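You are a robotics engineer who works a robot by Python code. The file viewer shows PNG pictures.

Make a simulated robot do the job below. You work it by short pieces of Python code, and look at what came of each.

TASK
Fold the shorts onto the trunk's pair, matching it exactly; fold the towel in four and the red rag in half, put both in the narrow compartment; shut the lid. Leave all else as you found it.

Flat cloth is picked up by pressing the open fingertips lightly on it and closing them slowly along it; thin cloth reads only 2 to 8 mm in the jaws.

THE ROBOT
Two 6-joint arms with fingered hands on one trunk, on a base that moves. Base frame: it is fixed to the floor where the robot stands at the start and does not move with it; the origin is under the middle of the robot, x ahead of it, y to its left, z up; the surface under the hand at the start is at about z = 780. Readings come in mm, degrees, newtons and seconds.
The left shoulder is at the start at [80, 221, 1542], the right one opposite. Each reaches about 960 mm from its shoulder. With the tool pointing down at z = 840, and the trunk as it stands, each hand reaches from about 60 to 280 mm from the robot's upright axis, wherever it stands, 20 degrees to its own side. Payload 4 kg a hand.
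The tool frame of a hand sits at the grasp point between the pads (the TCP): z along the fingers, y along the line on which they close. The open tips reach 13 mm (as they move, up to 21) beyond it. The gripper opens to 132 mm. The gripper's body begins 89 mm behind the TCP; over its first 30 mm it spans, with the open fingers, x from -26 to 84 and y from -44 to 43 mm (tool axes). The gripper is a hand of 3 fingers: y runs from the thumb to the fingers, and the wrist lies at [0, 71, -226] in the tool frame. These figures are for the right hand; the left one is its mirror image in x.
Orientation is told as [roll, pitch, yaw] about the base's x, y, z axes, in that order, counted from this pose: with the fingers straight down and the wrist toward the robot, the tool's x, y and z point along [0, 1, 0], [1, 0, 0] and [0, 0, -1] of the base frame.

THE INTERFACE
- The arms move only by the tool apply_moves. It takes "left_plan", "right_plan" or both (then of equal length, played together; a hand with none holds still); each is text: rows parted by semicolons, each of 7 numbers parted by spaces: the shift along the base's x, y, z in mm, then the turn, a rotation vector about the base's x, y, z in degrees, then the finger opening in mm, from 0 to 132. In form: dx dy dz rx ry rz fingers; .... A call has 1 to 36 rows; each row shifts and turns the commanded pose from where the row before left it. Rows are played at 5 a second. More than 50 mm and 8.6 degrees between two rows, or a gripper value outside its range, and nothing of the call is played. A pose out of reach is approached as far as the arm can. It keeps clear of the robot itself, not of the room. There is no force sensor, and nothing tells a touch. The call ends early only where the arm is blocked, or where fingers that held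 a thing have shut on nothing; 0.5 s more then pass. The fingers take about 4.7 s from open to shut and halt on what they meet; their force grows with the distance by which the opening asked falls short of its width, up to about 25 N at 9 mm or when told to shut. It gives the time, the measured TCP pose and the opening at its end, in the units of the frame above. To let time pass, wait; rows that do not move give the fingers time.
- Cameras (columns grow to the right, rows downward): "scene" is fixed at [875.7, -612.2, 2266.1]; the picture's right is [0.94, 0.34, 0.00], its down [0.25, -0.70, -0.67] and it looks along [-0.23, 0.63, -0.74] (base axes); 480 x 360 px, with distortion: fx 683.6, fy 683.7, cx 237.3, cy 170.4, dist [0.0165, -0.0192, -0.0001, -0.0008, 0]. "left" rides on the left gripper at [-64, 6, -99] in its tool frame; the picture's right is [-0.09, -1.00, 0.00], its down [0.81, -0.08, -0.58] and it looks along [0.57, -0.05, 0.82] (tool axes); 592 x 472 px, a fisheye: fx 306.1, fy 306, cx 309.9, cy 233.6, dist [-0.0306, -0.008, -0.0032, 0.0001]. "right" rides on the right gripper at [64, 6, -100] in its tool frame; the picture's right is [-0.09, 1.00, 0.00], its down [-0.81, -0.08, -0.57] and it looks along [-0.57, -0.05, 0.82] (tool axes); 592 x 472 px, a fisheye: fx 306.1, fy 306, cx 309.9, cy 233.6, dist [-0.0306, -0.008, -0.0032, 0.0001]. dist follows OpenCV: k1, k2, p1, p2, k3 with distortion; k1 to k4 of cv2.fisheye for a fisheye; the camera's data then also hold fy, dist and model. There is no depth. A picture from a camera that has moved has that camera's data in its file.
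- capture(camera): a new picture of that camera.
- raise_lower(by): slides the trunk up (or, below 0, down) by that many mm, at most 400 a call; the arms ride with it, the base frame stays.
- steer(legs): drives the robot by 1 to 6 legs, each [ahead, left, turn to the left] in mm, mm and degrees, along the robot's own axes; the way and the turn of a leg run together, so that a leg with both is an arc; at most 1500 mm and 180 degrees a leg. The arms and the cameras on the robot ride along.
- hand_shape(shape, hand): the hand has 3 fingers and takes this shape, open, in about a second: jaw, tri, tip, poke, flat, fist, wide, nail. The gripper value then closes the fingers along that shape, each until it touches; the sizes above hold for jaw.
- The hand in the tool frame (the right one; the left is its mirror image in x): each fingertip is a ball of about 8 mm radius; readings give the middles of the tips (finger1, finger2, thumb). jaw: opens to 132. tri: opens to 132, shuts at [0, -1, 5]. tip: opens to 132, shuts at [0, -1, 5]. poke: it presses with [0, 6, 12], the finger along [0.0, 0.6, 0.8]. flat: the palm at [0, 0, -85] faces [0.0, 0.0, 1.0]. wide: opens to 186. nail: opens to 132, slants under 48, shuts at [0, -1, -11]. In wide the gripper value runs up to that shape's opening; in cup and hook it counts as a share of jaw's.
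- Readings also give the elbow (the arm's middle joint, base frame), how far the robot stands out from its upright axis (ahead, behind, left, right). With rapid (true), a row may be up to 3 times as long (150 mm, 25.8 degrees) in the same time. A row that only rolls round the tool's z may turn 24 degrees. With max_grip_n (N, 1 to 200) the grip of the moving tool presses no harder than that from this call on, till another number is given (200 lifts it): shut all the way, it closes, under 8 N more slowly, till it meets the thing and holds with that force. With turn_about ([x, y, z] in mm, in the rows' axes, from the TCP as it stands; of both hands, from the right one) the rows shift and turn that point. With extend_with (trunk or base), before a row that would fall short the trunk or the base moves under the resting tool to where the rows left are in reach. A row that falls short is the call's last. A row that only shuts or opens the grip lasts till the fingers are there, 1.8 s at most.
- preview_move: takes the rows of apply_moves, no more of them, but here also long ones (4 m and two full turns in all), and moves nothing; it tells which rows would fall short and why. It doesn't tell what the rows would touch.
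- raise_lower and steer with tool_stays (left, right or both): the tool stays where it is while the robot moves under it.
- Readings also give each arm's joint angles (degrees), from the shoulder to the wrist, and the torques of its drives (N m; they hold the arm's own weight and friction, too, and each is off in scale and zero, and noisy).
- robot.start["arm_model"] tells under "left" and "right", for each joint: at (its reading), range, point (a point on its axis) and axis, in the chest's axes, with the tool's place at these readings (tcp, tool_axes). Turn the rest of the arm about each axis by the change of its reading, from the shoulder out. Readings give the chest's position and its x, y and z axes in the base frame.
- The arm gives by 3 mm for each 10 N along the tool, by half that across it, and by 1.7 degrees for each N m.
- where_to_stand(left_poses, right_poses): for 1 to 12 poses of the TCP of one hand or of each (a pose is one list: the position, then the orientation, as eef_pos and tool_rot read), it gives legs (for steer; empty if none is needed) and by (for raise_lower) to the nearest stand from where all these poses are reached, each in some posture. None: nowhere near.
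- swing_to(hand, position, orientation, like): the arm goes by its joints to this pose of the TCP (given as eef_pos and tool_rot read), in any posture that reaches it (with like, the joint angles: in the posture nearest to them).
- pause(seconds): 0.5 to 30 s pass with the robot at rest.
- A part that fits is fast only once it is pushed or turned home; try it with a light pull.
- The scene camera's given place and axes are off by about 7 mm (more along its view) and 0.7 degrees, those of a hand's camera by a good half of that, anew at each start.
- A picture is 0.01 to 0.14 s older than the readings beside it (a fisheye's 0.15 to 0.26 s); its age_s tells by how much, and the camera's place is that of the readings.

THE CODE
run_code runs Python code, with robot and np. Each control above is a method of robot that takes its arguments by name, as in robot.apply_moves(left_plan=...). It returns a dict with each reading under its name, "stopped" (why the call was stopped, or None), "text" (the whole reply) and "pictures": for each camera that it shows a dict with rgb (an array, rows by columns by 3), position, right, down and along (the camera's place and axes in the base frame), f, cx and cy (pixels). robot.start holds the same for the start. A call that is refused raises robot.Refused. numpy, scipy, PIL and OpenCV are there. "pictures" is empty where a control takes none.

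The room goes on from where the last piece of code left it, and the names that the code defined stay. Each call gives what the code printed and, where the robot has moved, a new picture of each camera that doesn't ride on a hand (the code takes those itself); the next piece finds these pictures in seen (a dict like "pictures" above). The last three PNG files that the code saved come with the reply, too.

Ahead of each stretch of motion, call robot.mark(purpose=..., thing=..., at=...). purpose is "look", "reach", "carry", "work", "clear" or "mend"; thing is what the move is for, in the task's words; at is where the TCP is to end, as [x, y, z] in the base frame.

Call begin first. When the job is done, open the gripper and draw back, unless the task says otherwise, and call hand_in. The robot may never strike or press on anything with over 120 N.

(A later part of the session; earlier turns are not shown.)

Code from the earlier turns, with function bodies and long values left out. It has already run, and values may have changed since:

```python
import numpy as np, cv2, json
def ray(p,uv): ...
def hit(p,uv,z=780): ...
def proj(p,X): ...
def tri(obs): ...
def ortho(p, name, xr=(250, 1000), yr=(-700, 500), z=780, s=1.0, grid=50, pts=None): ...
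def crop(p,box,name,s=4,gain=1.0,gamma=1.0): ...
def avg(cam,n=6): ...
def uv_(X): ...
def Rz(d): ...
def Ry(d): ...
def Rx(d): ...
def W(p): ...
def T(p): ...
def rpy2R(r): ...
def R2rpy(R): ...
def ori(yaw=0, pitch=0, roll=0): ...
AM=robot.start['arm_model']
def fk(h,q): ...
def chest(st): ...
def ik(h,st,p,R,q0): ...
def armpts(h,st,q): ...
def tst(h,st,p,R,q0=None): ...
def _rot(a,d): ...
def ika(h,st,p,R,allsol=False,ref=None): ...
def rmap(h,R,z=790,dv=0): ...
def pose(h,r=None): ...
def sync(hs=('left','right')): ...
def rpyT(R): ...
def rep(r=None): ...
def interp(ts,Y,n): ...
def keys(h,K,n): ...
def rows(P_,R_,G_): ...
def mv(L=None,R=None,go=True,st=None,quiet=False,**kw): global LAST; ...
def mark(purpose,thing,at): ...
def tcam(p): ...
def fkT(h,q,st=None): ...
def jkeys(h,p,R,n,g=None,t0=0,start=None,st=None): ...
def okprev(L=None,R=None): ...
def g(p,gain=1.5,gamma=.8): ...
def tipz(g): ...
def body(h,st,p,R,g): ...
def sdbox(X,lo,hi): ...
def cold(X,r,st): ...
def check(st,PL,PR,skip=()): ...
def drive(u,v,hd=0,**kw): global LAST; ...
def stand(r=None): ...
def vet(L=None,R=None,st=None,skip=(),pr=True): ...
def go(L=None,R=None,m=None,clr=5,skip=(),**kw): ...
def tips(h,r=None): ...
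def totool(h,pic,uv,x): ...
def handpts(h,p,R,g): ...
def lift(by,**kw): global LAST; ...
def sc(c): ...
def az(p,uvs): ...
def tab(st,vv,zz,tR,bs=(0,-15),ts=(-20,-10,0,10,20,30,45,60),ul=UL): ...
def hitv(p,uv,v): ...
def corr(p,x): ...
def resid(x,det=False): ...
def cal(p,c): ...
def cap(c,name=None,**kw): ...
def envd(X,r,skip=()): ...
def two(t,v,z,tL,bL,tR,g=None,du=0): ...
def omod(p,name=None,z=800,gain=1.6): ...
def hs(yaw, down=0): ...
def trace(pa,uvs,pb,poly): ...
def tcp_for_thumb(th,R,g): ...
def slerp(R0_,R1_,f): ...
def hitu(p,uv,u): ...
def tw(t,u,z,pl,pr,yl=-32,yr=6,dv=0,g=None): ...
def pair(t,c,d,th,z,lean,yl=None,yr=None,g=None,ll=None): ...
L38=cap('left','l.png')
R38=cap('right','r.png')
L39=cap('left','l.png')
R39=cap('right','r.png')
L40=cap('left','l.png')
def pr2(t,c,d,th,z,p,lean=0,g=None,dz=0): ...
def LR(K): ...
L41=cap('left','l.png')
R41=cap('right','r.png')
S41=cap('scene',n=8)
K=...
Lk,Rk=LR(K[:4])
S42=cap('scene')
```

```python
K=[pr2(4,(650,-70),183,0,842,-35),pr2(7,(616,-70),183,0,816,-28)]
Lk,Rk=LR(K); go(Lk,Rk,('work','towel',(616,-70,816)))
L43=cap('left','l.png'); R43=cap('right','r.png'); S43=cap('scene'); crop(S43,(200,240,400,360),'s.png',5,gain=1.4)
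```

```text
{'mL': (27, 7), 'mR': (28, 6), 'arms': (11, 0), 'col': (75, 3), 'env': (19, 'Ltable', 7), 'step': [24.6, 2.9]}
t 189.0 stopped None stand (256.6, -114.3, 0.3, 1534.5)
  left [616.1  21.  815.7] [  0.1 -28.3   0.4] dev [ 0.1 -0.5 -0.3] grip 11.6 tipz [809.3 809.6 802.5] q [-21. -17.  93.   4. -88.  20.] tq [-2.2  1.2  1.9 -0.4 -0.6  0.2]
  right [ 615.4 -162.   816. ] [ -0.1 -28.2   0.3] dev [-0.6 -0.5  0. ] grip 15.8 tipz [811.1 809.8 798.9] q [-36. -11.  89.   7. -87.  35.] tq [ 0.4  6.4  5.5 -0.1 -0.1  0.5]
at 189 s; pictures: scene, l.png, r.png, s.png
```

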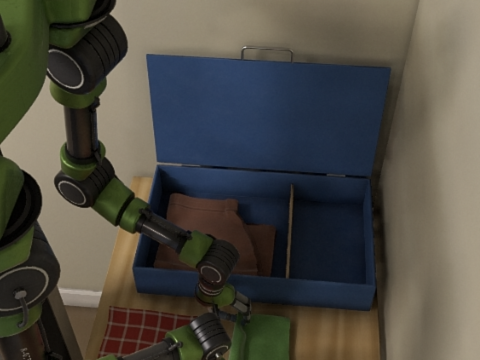

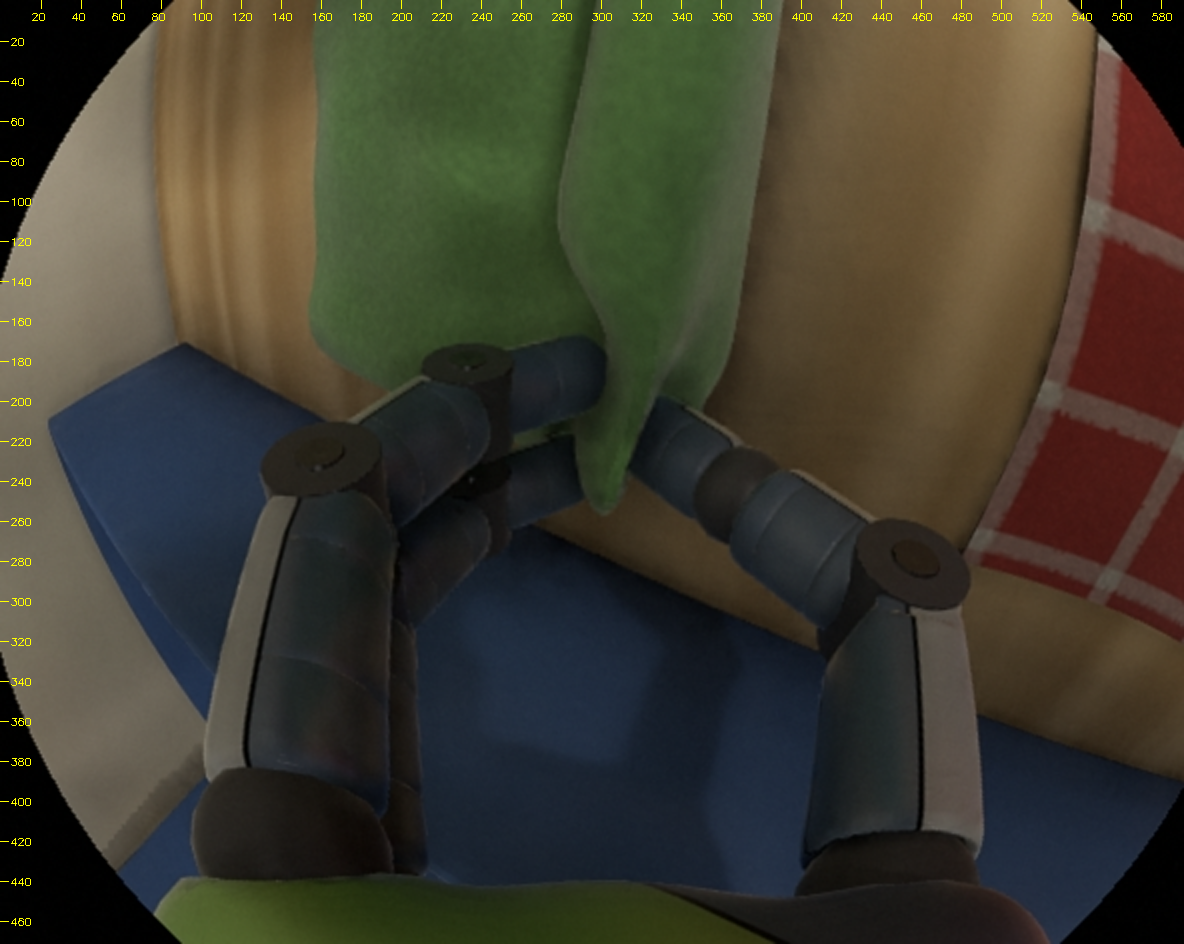

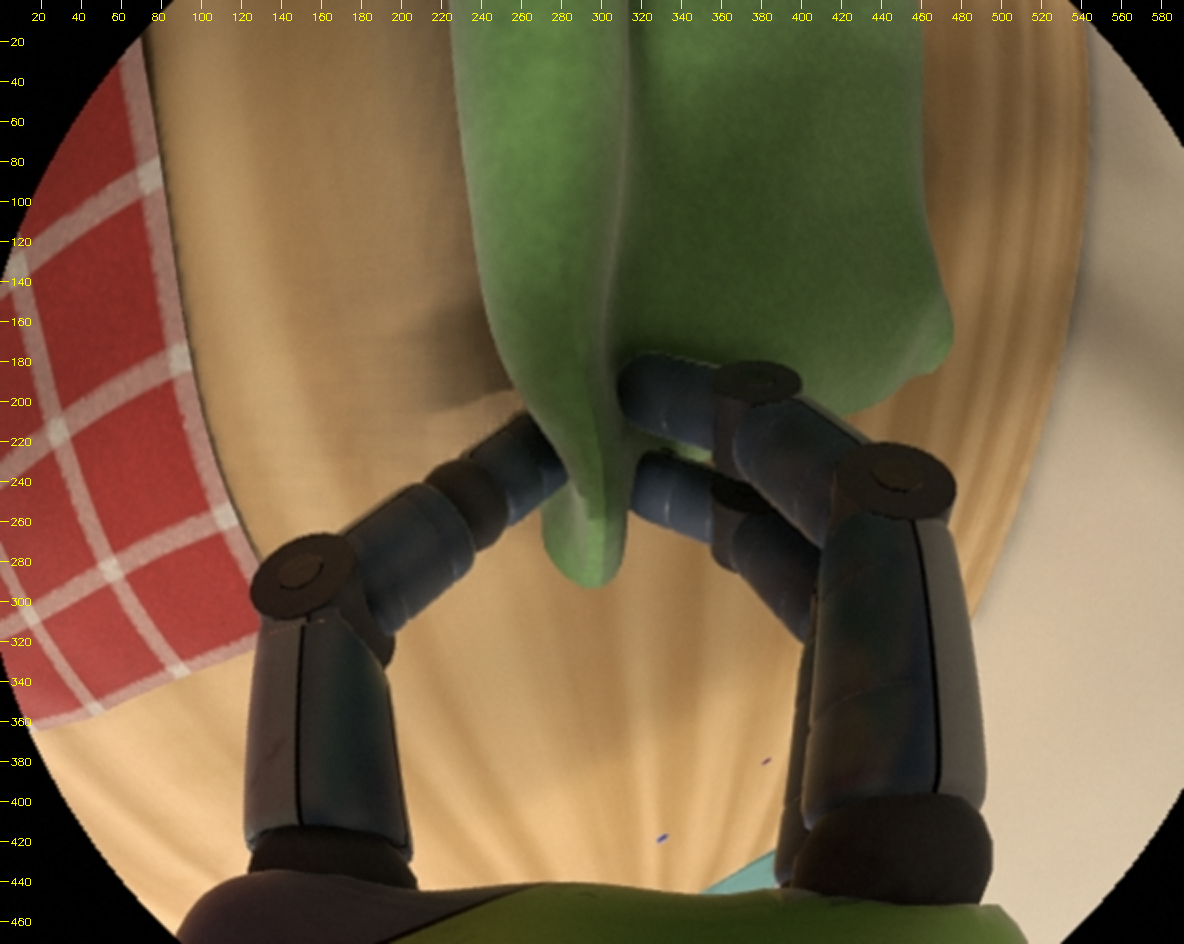

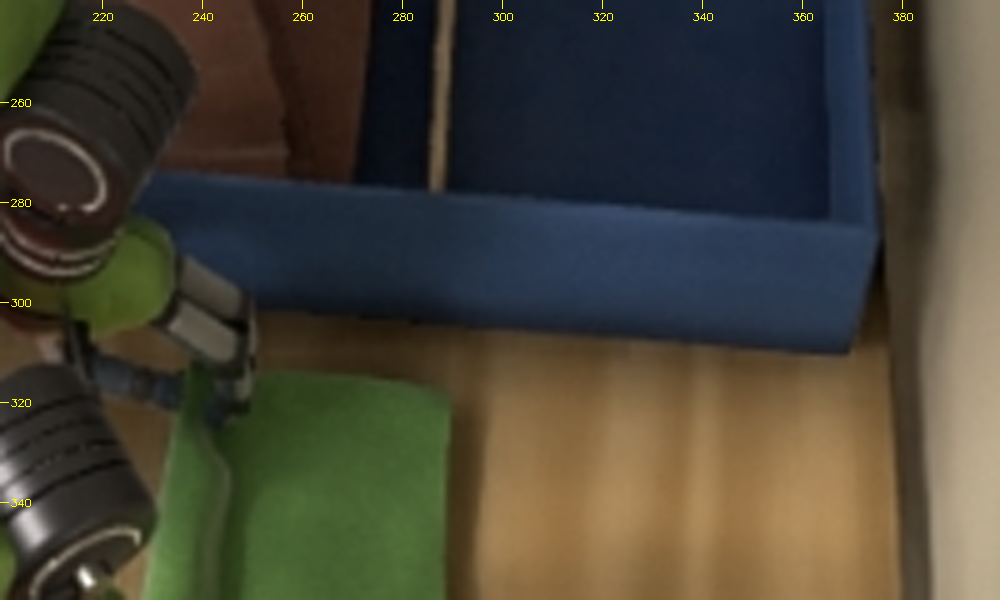

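```python
K=[pr2(1,(616,-70),183,0,816,-28,g=20),pr2(6,(610,-70),185,0,821,-24,g=50),pr2(10,(622,-70),187,0,868,-18,g=70),pr2(13,(680,-70),188,0,885,-15,g=76)]
Lk,Rk=LR(K); go(Lk,Rk,('clear','towel',(680,-70,885)))
L44=cap('left'); R44=cap('right'); S44=cap('scene')
ortho(L44,'l.png',(540,820),(-240,100),800,3,20); ortho(R44,'r.png',(540,820),(-240,100),800,3,20); crop(S44,(200,240,400,360),'s.png',5,gain=1.4)
```

```text
{'mL': (1, 12), 'mR': (3, 13), 'arms': (11, 0), 'col': (75, 0), 'env': (13, 'Ltable', 3), 'step': [27.5, 1.7]}
t 193.4 stopped None stand (256.6, -114.3, 0.3, 1534.5)
  left [680.2  23.8 883.5] [ -0.2 -14.8   0.3] dev [ 0.2 -0.2 -1.5] grip 76.2 tipz [881.1 881.1 859.4] q [ -14.   -2.   92.    6. -114.   15.] tq [-1.1  9.4  3.6 -0.1 -0.3  0. ]
  right [ 678.9 -164.8  884.9] [ -0.1 -14.7   0.4] dev [-1.1 -0.8 -0.1] grip 76.2 tipz [883.6 882.7 860.9] q [ -25.    2.   88.   11. -112.   27.] tq [ 0.1 12.1  7.   0.1  0.2  0.3]
at 193 s; pictures: scene, l.png, r.png, s.png
```

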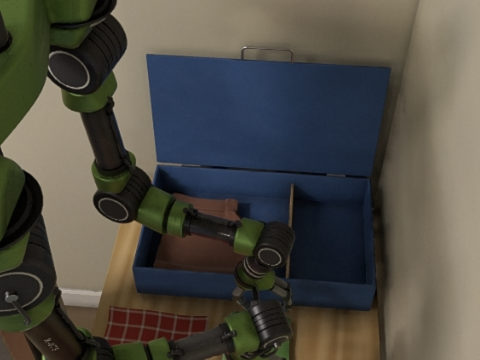

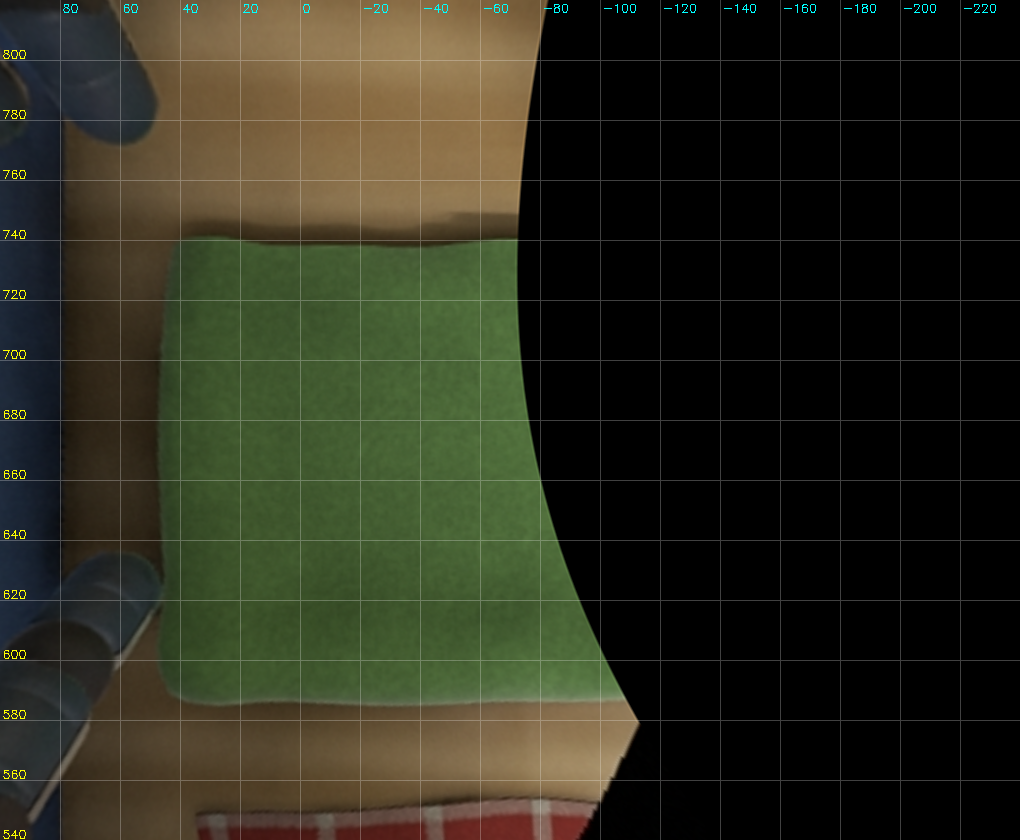

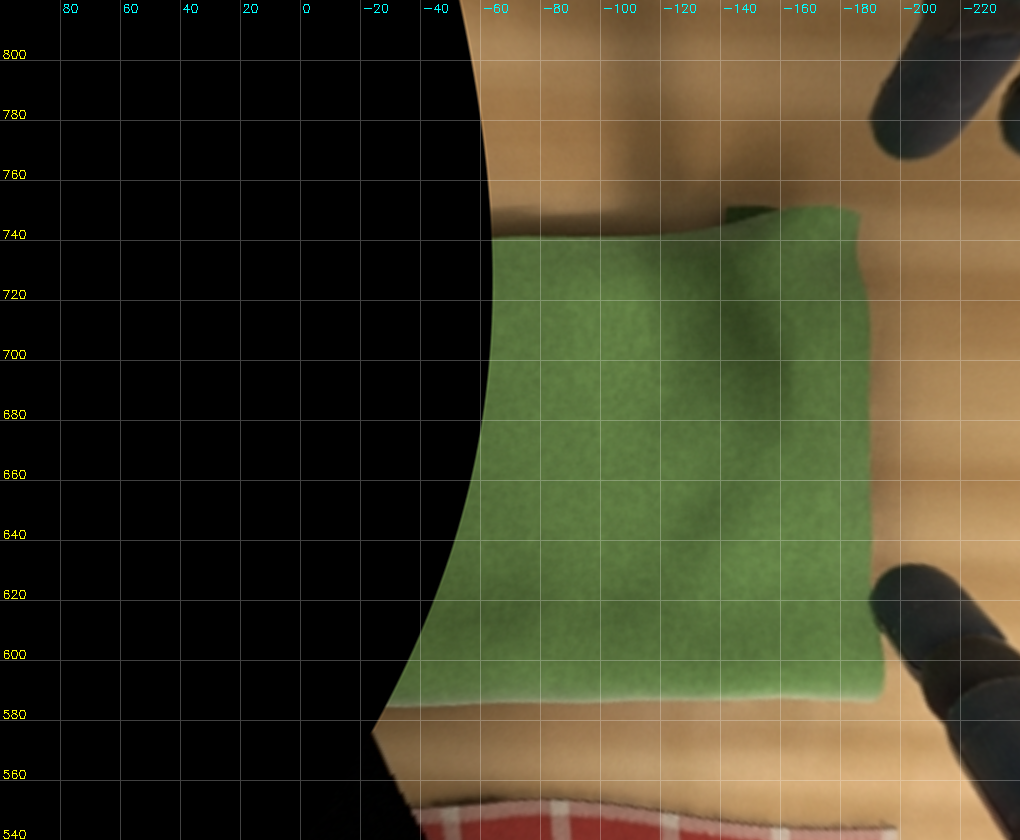

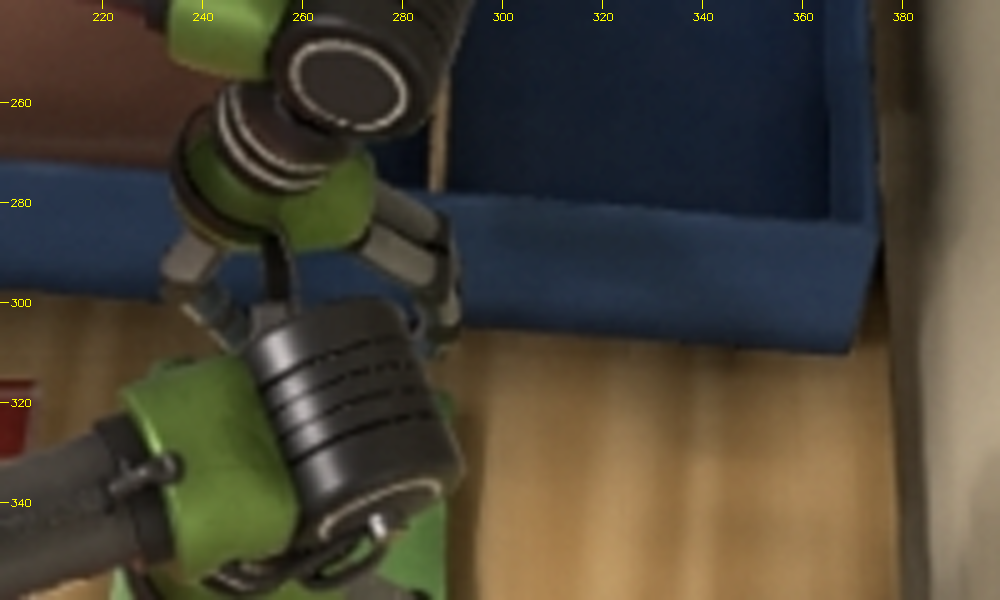

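```python
R44=cap('right',n=8); L44=cap('left',n=8); S44=cap('scene',n=8)
crop(R44,(200,0,460,260),'r.png',4.5,gain=1.5,gamma=0.8); crop(L44,(150,0,450,260),'l.png',4,gain=1.6,gamma=0.8)
print(R44['position'],L44['position'])
```

```text
[662.8240099  -97.21121283 987.80794436] [659.87515597 -40.06809119 984.07975951]
at 193 s; pictures: r.png, l.png
```

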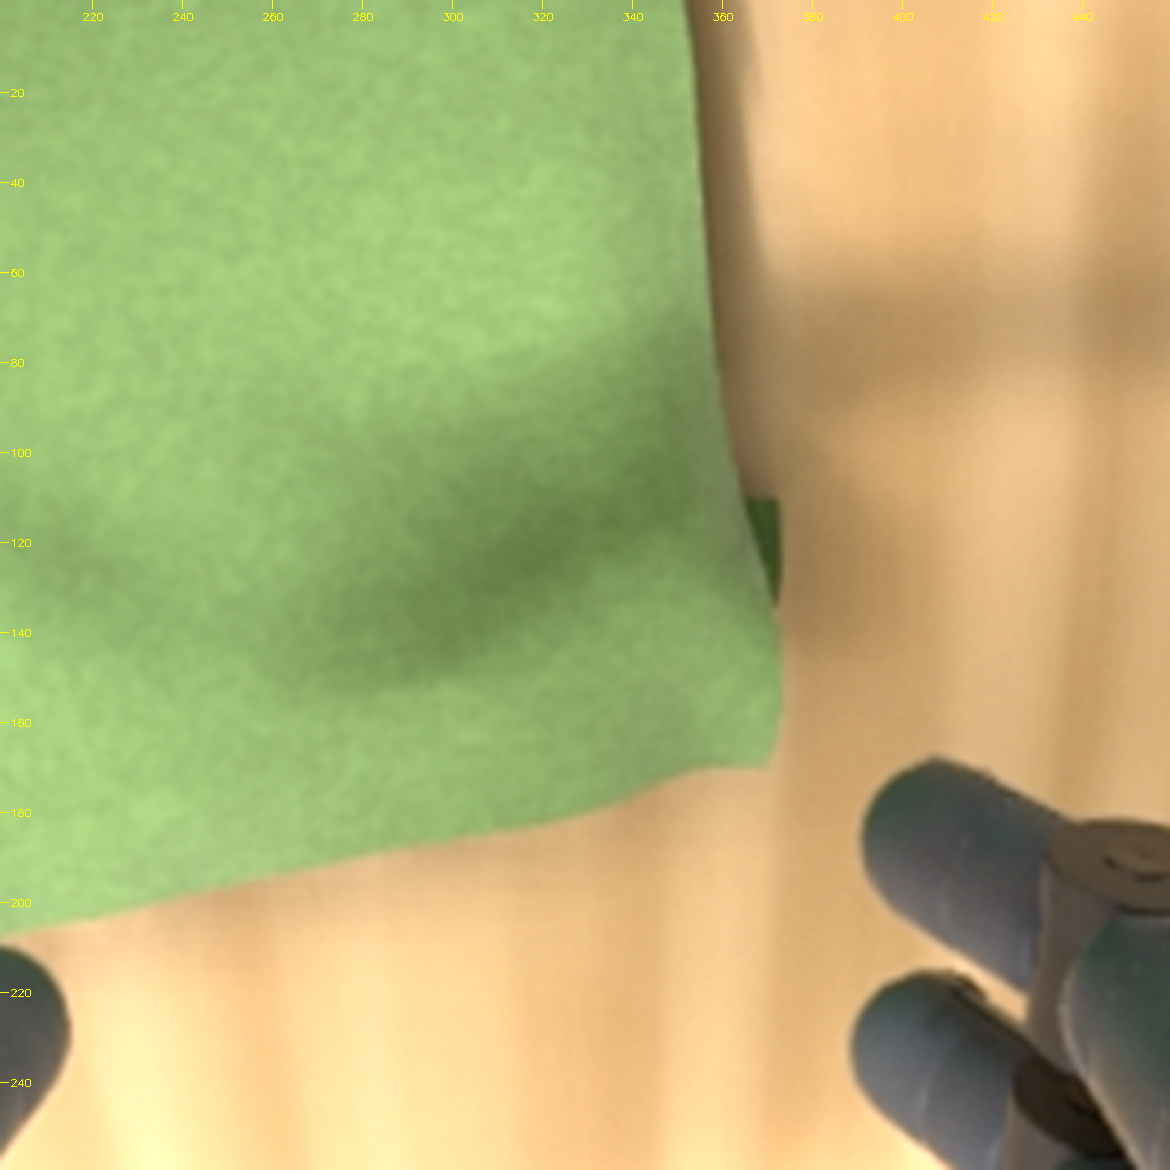

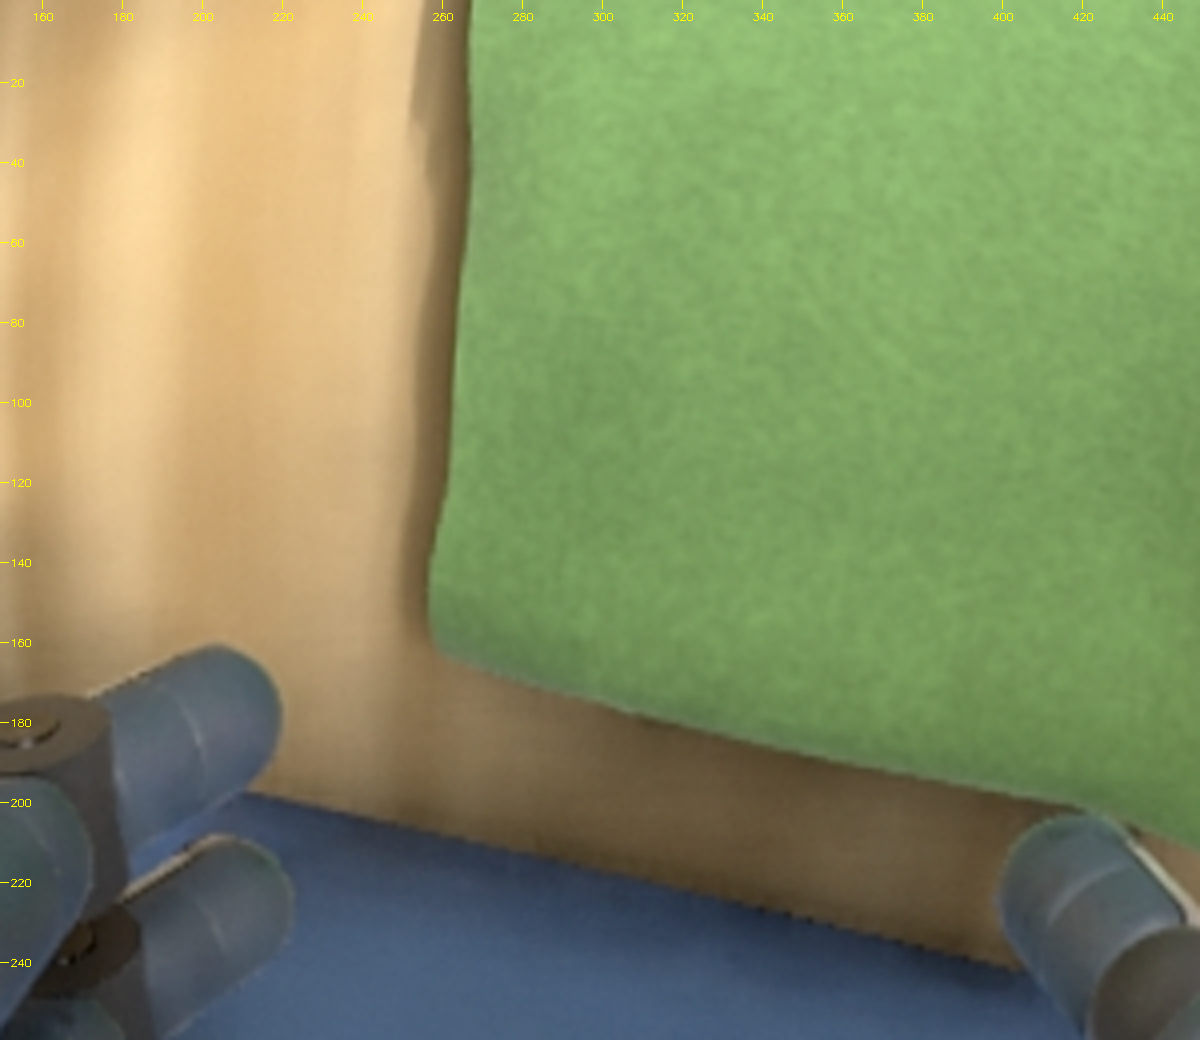

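```python
Rk=[(4,(775,-165,880),ori(0,-22),76),(8,(862,-168,836),ori(0,-21),76)]
go(None,Rk,('look','towel',(862,-168,836)))
R45=cap('right','r0.png',n=8); 
a=np.ravel(proj(R45,np.array([748,-150,795.]))).astype(int); print(a)
crop(R45,(max(0,a[0]-70),max(0,a[1]-130),a[0]+70,a[1]+70),'r.png',6,gain=1.7,gamma=0.7)
```

```text
{'mL': (1, 0), 'mR': (3, 0), 'arms': (16, 0), 'col': (117, 0), 'env': (27, 'Rtable', 8), 'step': [32.2, 2.4]}
t 195.6 stopped None stand (256.6, -114.3, 0.3, 1534.5)
  left [680.7  23.2 883.7] [ -0.2 -14.9   0.3] dev [ 0.7 -0.8 -1.3] grip 76.2 tipz [881.3 881.4 859.5] q [ -14.   -2.   92.    6. -114.   15.] tq [-3.1  9.7  2.7  0.1 -0.4  0.2]
  right [ 861.9 -168.5  835.4] [  0.  -20.9   0.1] dev [-0.1 -0.5 -0.6] grip 76.2 tipz [839.  838.2 806.7] q [-18.  32.  35.   6. -86.  16.] tq [ 0.2 20.7  6.4  0.1  0.2  0.3]
[ 64 216]
at 196 s; pictures: scene, r0.png, r.png
```

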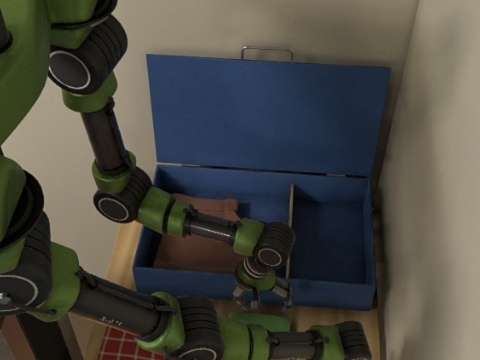

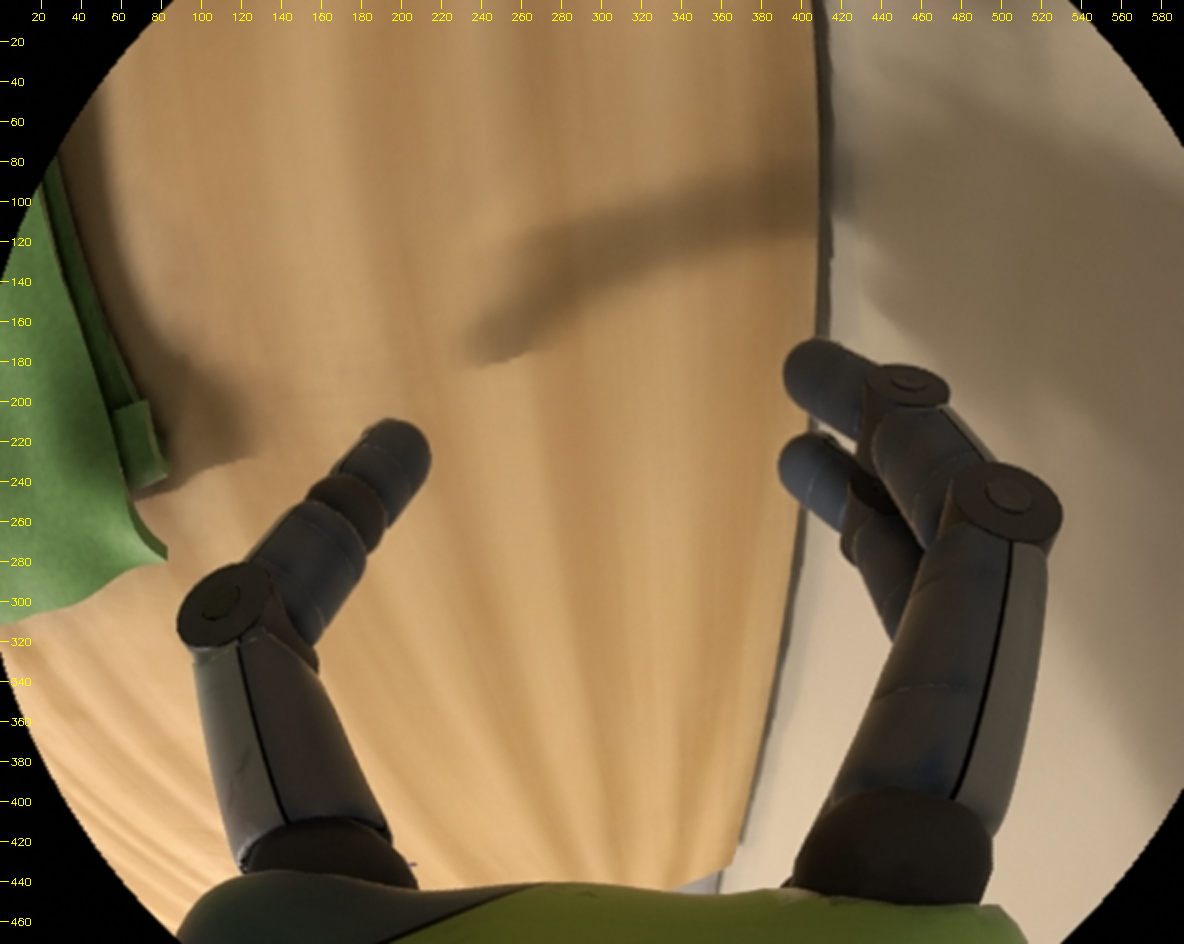

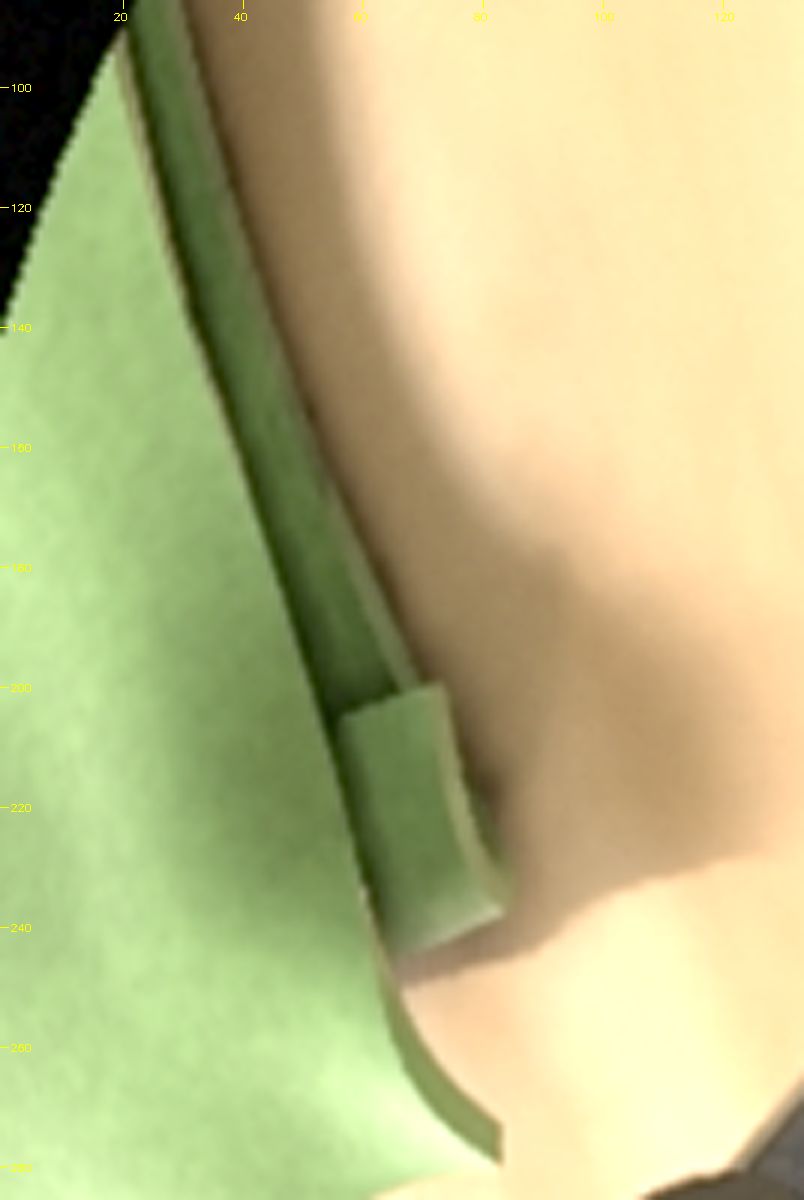

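```python
print('flap corner',tri([(R45,(72,199.5)),(R44,(372.5,110))]))
print('top corner',tri([(R45,(82.5,279)),(R44,(370,169.5))]))
for z in (788,794,800,806):
    print(z,hit(R45,[(82,237),(66,245),(56.5,205),(66,200),(50,165),(36,115),(30,92)],z).round(0).tolist())
# top layer's far edge: match along epipolar lines
for uv in [(20,92),(31,135),(43,168),(55,207),(62,240),(65,256),(71,270)]:
    out=[]
    for z in np.arange(790,840,1.0):
        P_=hit(R45,[uv],z)[0]; q=np.ravel(proj(R44,P_))
        ed=np.interp(q[1],[0,60,100,120,140,155,169],[351,356.5,363,368,372.5,373.5,370.5])
        out.append((abs(q[0]-ed),P_.round(0).tolist()))
    print(uv,min(out))
ortho(R45,'r.png',(690,790),(-220,-60),798,7,10)
```

```text
flap corner (array([ 755.1, -143.7,  791.6]), [0.1, 0.1])
top corner (array([ 745.8, -182.9,  806.4]), [0.4, 0.4])
788 [[749.0, -167.0, 788.0], [735.0, -169.0, 788.0], [742.0, -144.0, 788.0], [749.0, -144.0, 788.0], [747.0, -122.0, 788.0], [747.0, -93.0, 788.0], [746.0, -79.0, 788.0]]
794 [[752.0, -165.0, 794.0], [739.0, -166.0, 794.0], [745.0, -142.0, 794.0], [753.0, -142.0, 794.0], [751.0, -121.0, 794.0], [751.0, -93.0, 794.0], [750.0, -80.0, 794.0]]
800 [[756.0, -162.0, 800.0], [743.0, -163.0, 800.0], [749.0, -141.0, 800.0], [756.0, -140.0, 800.0], [754.0, -120.0, 800.0], [754.0, -94.0, 800.0], [753.0, -81.0, 800.0]]
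806 [[759.0, -159.0, 806.0], [747.0, -160.0, 806.0], [753.0, -139.0, 806.0], [760.0, -138.0, 806.0], [758.0, -119.0, 806.0], [758.0, -94.0, 806.0], [757.0, -82.0, 806.0]]
(20, 92) (np.float64(0.39124286602924485), [743.0, -76.0, 794.0])
(31, 135) (np.float64(0.2570921007575748), [744.0, -102.0, 793.0])
(43, 168) (np.float64(0.6360990919133087), [745.0, -121.0, 793.0])
(55, 207) (np.float64(0.5303804467882856), [746.0, -142.0, 798.0])
(62, 240) (np.float64(0.7929904121036202), [747.0, -157.0, 807.0])
(65, 256) (np.float64(0.805507654411258), [746.0, -164.0, 811.0])
(71, 270) (np.float64(0.506726677241204), [746.0, -172.0, 812.0])
at 196 s; pictures: r.png
```

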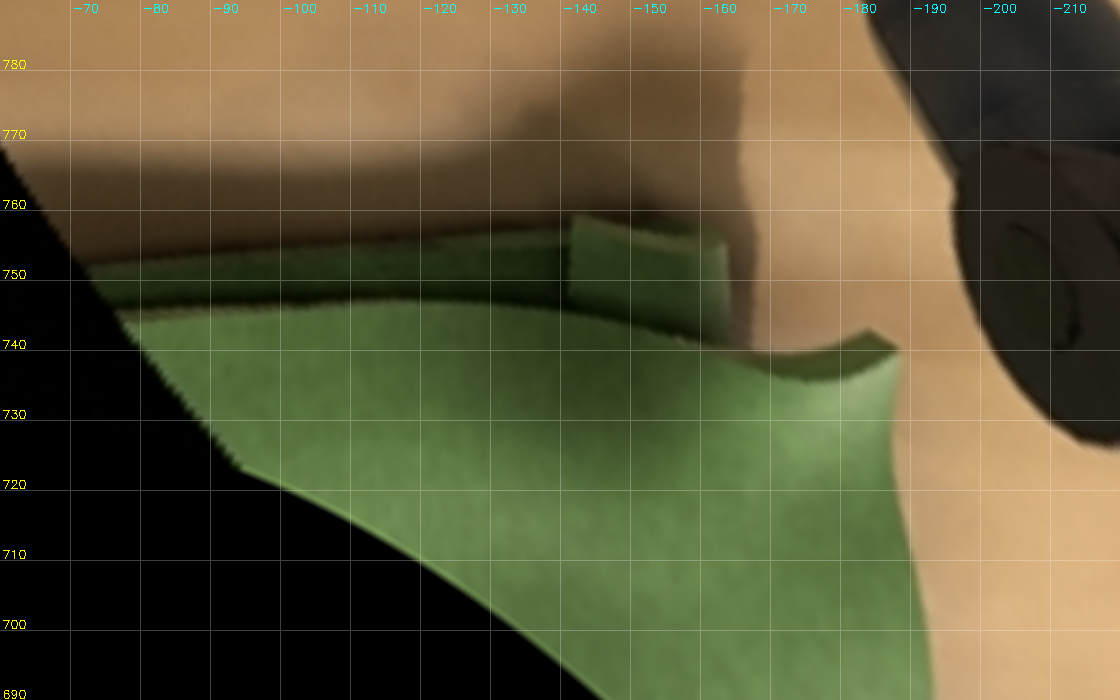

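```python
for bu in (280,292):
 for cz in (1400,1440,1480,1510,1534):
  st=(bu,140,0,cz)
  print(bu,cz,[(p,)+tuple(check(st,(np.array([832,356,807.]),ori(0,p),80),(np.array([832,174,807.]),ori(0,p),80),('table',))[k] for k in ('mL','mR','env')) for p in (0,-3,-6)])
for cz in (1480,1510,1534,1560):
  st=(256.6,-114.3,0.3,cz)
  print(cz,'pinch',check(st,(np.array([668,20,806.]),ori(0,0),76),(np.array([668,-162,806.]),ori(0,0),76),('table',)),'stroke',check(st,(np.array([668,20,806.]),ori(0,0),76),(np.array([739,-176,802.]),ori(60,0),80),('table',)))
print(AM['right'] if 'right' in AM else AM)
```

```text
280 1400 [(0, -13, 1, ('Lwallb', -4)), (-3, -12, 0, ('Lwallb', 8)), (-6, -11, 0, ('Lwallb', 20))]
280 1440 [(0, -5, -6, ('Lwallb', -4)), (-3, -4, 11, ('Lwallb', 8)), (-6, -3, 10, ('Lwallb', 20))]
280 1480 [(0, 5, -29, ('Lwallb', -4)), (-3, 5, -19, ('Lwallb', 8)), (-6, 5, -9, ('Lwallb', 20))]
280 1510 [(0, -4, -48, ('Lwallb', -4)), (-3, 14, -37, ('Lwallb', 8)), (-6, 13, -27, ('Lwallb', 20))]
280 1534 [(0, -20, -63, ('Lwallb', -4)), (-3, -9, -53, ('Lwallb', 8)), (-6, 23, -42, ('Lwallb', 20))]
292 1400 [(0, -14, -2, ('Lwallb', -4)), (-3, -13, -2, ('Lwallb', 8)), (-6, -12, -1, ('Lwallb', 20))]
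292 1440 [(0, -7, 10, ('Lwallb', -4)), (-3, -6, 8, ('Lwallb', 8)), (-6, -5, 7, ('Lwallb', 20))]
292 1480 [(0, 2, -21, ('Lwallb', -4)), (-3, 3, -10, ('Lwallb', 8)), (-6, 4, 0, ('Lwallb', 20))]
292 1510 [(0, 12, -39, ('Lwallb', -4)), (-3, 11, -29, ('Lwallb', 8)), (-6, 11, -19, ('Lwallb', 20))]
292 1534 [(0, -12, -55, ('Lwallb', -4)), (-3, -1, -44, ('Lwallb', 8)), (-6, 18, -34, ('Lwallb', 20))]
1480 pinch {'mL': -7, 'mR': -3, 'arms': 10, 'col': 129, 'env': ('Ltfront', 46)} stroke {'mL': -7, 'mR': 4, 'arms': 27, 'col': 129, 'env': ('Ltfront', 46)}
1510 pinch {'mL': -1, 'mR': 2, 'arms': 10, 'col': 132, 'env': ('Ltfront', 46)} stroke {'mL': -1, 'mR': 11, 'arms': 27, 'col': 132, 'env': ('Ltfront', 46)}
1534 pinch {'mL': 3, 'mR': 7, 'arms': 10, 'col': 134, 'env': ('Ltfront', 46)} stroke {'mL': 3, 'mR': 17, 'arms': 27, 'col': 134, 'env': ('Ltfront', 46)}
1560 pinch {'mL': 9, 'mR': 13, 'arms': 10, 'col': 137, 'env': ('Ltfront', 46)} stroke {'mL': 9, 'mR': -4, 'arms': 27, 'col': 137, 'env': ('Ltfront', 46)}
{'at': [-28.57, 45.28, 0.0, 35.7, 19.93, -115.8, 31.73], 'range': [[-107.0, 107.0], [-66.0, 124.0], [0.0, 0.0], [2.0, 147.0], [-164.0, 164.0], [-115.0, 115.0], [-172.0, 172.0]], 'point': [[74.2, -222.3, 103.8], [74.6, -222.2, 0.2], [145.0, -183.9, -78.7], [332.8, -81.8, -235.7], [422.7, -32.9, -289.9], [624.6, 77.0, -325.6], [579.9, 77.1, -379.5]], 'axis': [[0.0035, 0.0009, -1.0], [0.4783, -0.8782, 0.0009], [0.0, 0.0, 0.0], [0.4783, -0.8782, 0.0009], [0.8679, 0.4725, -0.1533], [0.4039, -0.8509, -0.336], [-0.6381, 0.0011, -0.7699]], 'slides': [False, False, False, False, False, False, False], 'tcp': [555.2, 77.2, -551.6], 'tool_axes': [[0.0013, 1.0, 0.0004], [1.0, -0.0013, 0.0061], [0.0061, 0.0004, -1.0]]}
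at 196 s; pictures: none, as the robot has not moved
```

```python
RLt=Rx(-3)@ori(0,0); RRt=Rx(3)@ori(0,0)
Lk=[(5,(675,18,835),Rx(-2)@ori(0,-9),76),(9,(672,14,812),Rx(-3)@ori(0,-1.5),76),(12,(672,14,807),RLt,76)]
Rk=[(5,(795,-180,848),ori(28,-16),80),(9,(745,-178,832),ori(56,-3),80),(12,(741,-176,809),ori(60,0),80)]
go(Lk,Rk,('mend','towel',(741,-176,809)))
R46=cap('right','r.png',n=4); L46=cap('left','l.png',n=4)
print(tips('right').round(1))
```

```text
{'mL': (1, 0), 'mR': (10, 7), 'arms': (32, 12), 'col': (117, 0), 'env': (12, 'Ltable', 12), 'step': [18.1, 9.4]}
Traceback (most recent call last):
  File "code96", line 4, in <module>
    go(Lk,Rk,('mend','towel',(741,-176,809)))
    ~~^^^^^^^^^^^^^^^^^^^^^^^^^^^^^^^^^^^^^^^
  File "code16", line 16, in go
    return mv(L,R,quiet=True,**kw)
  File "code8", line 56, in mv
    r=robot.apply_moves(**plans,**kw); LAST=r
Refused: row 7 steps farther than a row can; nothing moved
at 196 s; pictures: scene
```

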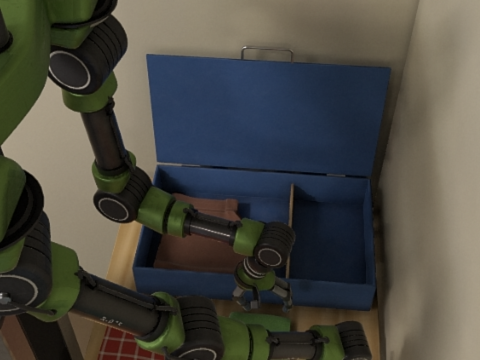

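```python
Lk=[(5,(675,18,835),Rx(-2)@ori(0,-9),76),(10,(672,14,812),Rx(-3)@ori(0,-1.5),76),(13,(672,14,807),RLt,76)]
Rk=[(5,(797,-180,848),ori(27,-16),80),(10,(745,-178,830),ori(56,-3),80),(13,(741,-176,809),ori(60,0),80)]
go(Lk,Rk,('mend','towel',(741,-176,809)))
R46=cap('right','r.png',n=4); L46=cap('left','l.png',n=4)
print(tips('right').round(1))
```

```text
{'mL': (1, 0), 'mR': (10, 8), 'arms': (32, 13), 'col': (117, 0), 'env': (12, 'Ltable', 13), 'step': [17.6, 7.5]}
t 198.8 stopped None stand (256.6, -114.3, 0.3, 1534.5)
  left [672.8  13.5 806.4] [-3.  -0.   0.3] dev [ 0.8 -0.5 -0.6] grip 75.2 tipz [794.4 792.9 794.2] q [ -12.   10.   63.   11. -111.   11.] tq [-2.6 11.2  1.8 -0.  -0.4  0. ]
  right [ 740.3 -176.7  808.7] [ 0.1  0.1 60.3] dev [-0.7 -0.7 -0.3] grip 80.2 tipz [795.8 794.6 797.1] q [ -26.   25.   41.  -21. -100.  -31.] tq [ 0.3 19.1  5.5 -0.3  0.   0.3]
[[ 753.9 -128.   803.8]
 [ 775.2 -140.9  802.6]
 [ 715.8 -218.8  805.1]]
at 199 s; pictures: scene, r.png, l.png
```

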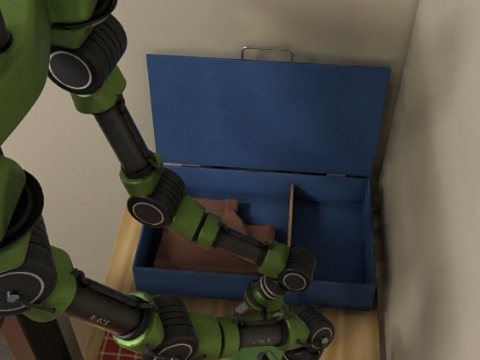

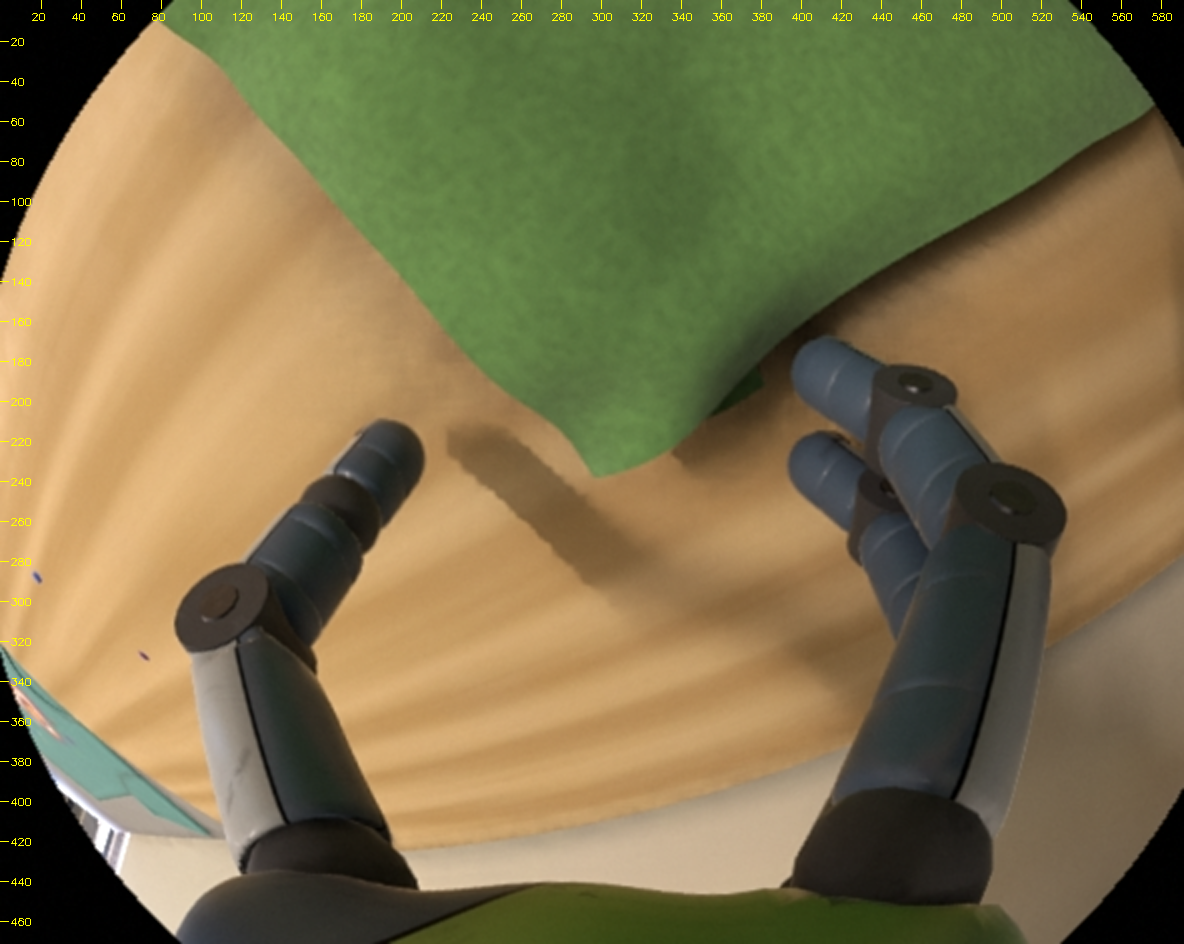

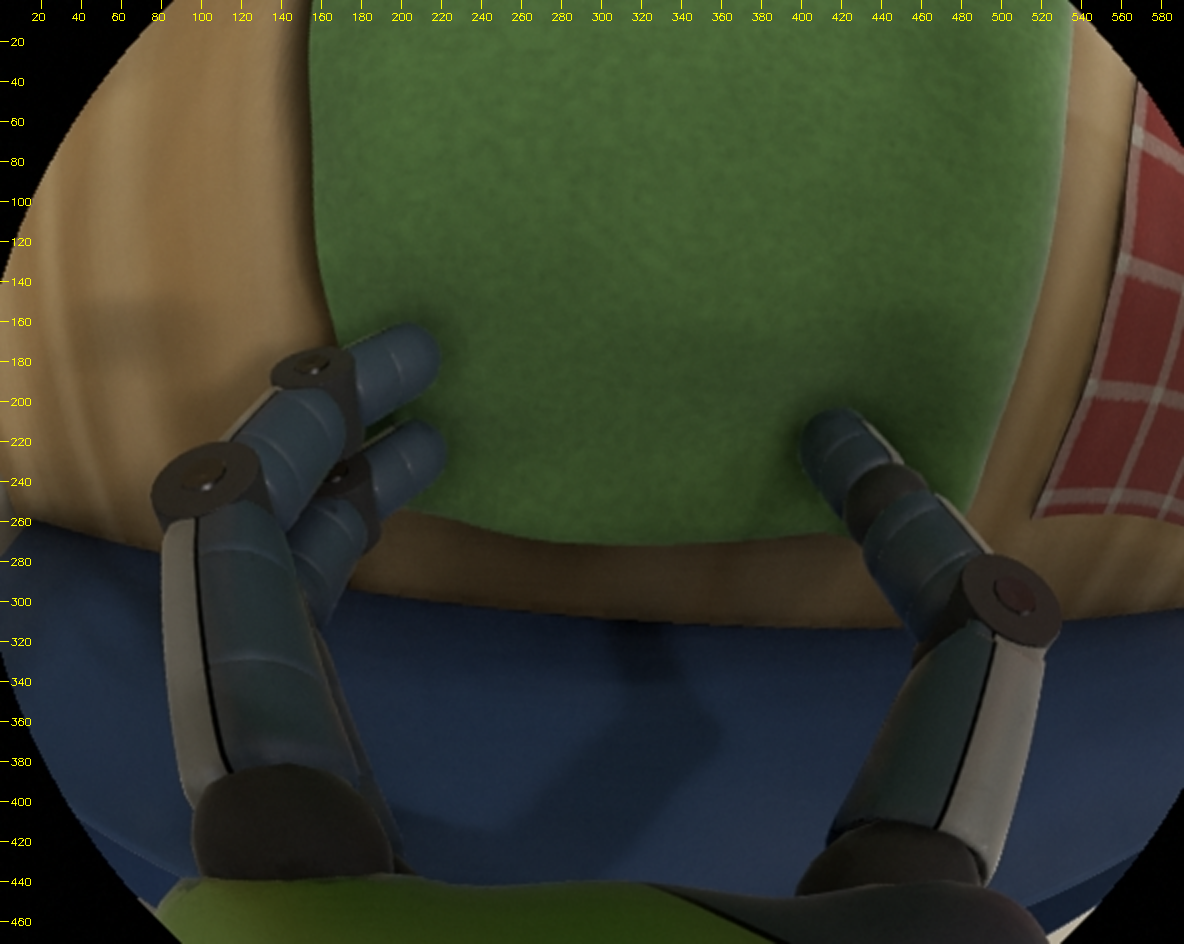

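```python
print(proj(R46,tips('right')).round(1))
print(tri([(R46,(380,191.5)),(R45,(72,199.5)),(R44,(372.5,110))]), hit(R46,[(380,191.5)],791.6))
print(tri([(R46,(297,237)),(R45,(82.5,279))]))
crop(R46,(280,140,460,260),'r.png',6,gain=1.7,gamma=0.7)
```

```text
[[414.9 185. ]
 [407.9 233.2]
 [190.6 228.1]]
(array([ 755.1, -143.4,  791.9]), [0.5, 0.2, 0.4]) [[ 755.38152612 -142.90411378  791.6       ]]
(array([ 746.2, -181.7,  806.8]), [0.4, 0.4])
at 199 s; pictures: r.png
```

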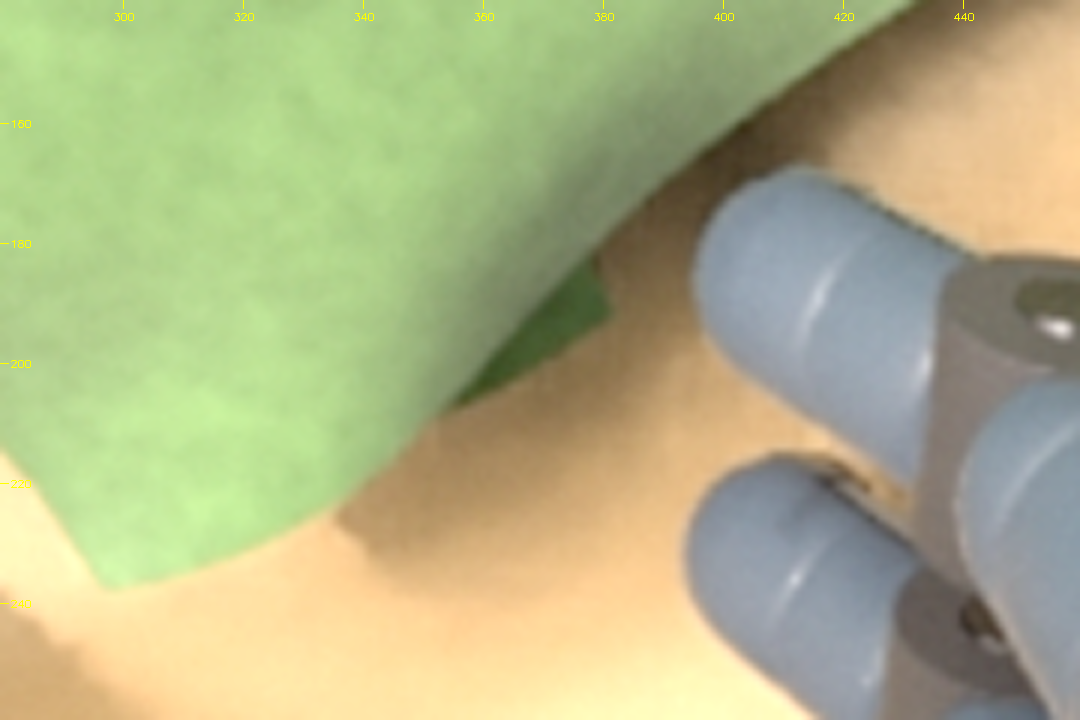

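```python
Ry60=ori(60,0)
Lk=[(2,(672,14,804),RLt,76),(10,(672,14,804),RLt,76)]
Rk=[(2,(740,-180,802),Ry60,80),(5,(738,-203,801.5),Ry60,80),(10,(737,-250,801.5),Ry60,80)]
go(Lk,Rk,('mend','towel',(737,-250,801)))
R47=cap('right','r.png',n=4)
print(tips('right').round(1))
ortho(R47,'r2.png',(660,790),(-240,-100),795,6,10)
```

```text
{'mL': (4, 0), 'mR': (16, 0), 'arms': (32, 0), 'col': (135, 0), 'env': (8, 'Rtable', 2), 'step': [12.3, 0.0]}
t 201.2 stopped None stand (256.6, -114.3, 0.3, 1534.5)
  left [673.1  13.5 804.5] [-3.  -0.   0.3] dev [ 1.1 -0.5  0.5] grip 75.9 tipz [792.5 790.8 792.3] q [ -12.   10.   62.   10. -111.   11.] tq [-3.2  9.8  1.6 -0.  -0.1  0.1]
  right [ 736.9 -250.7  801. ] [ 0.1  0.1 60.2] dev [-0.1 -0.7 -0.5] grip 80.5 tipz [788.1 786.9 789.4] q [-18.  18.  50. -26. -99. -39.] tq [ 0.7 16.4  5.4 -0.4  0.1  0.2]
[[ 750.6 -202.   796.1]
 [ 771.9 -214.9  794.9]
 [ 712.4 -292.7  797.4]]
at 201 s; pictures: scene, r.png, r2.png
```

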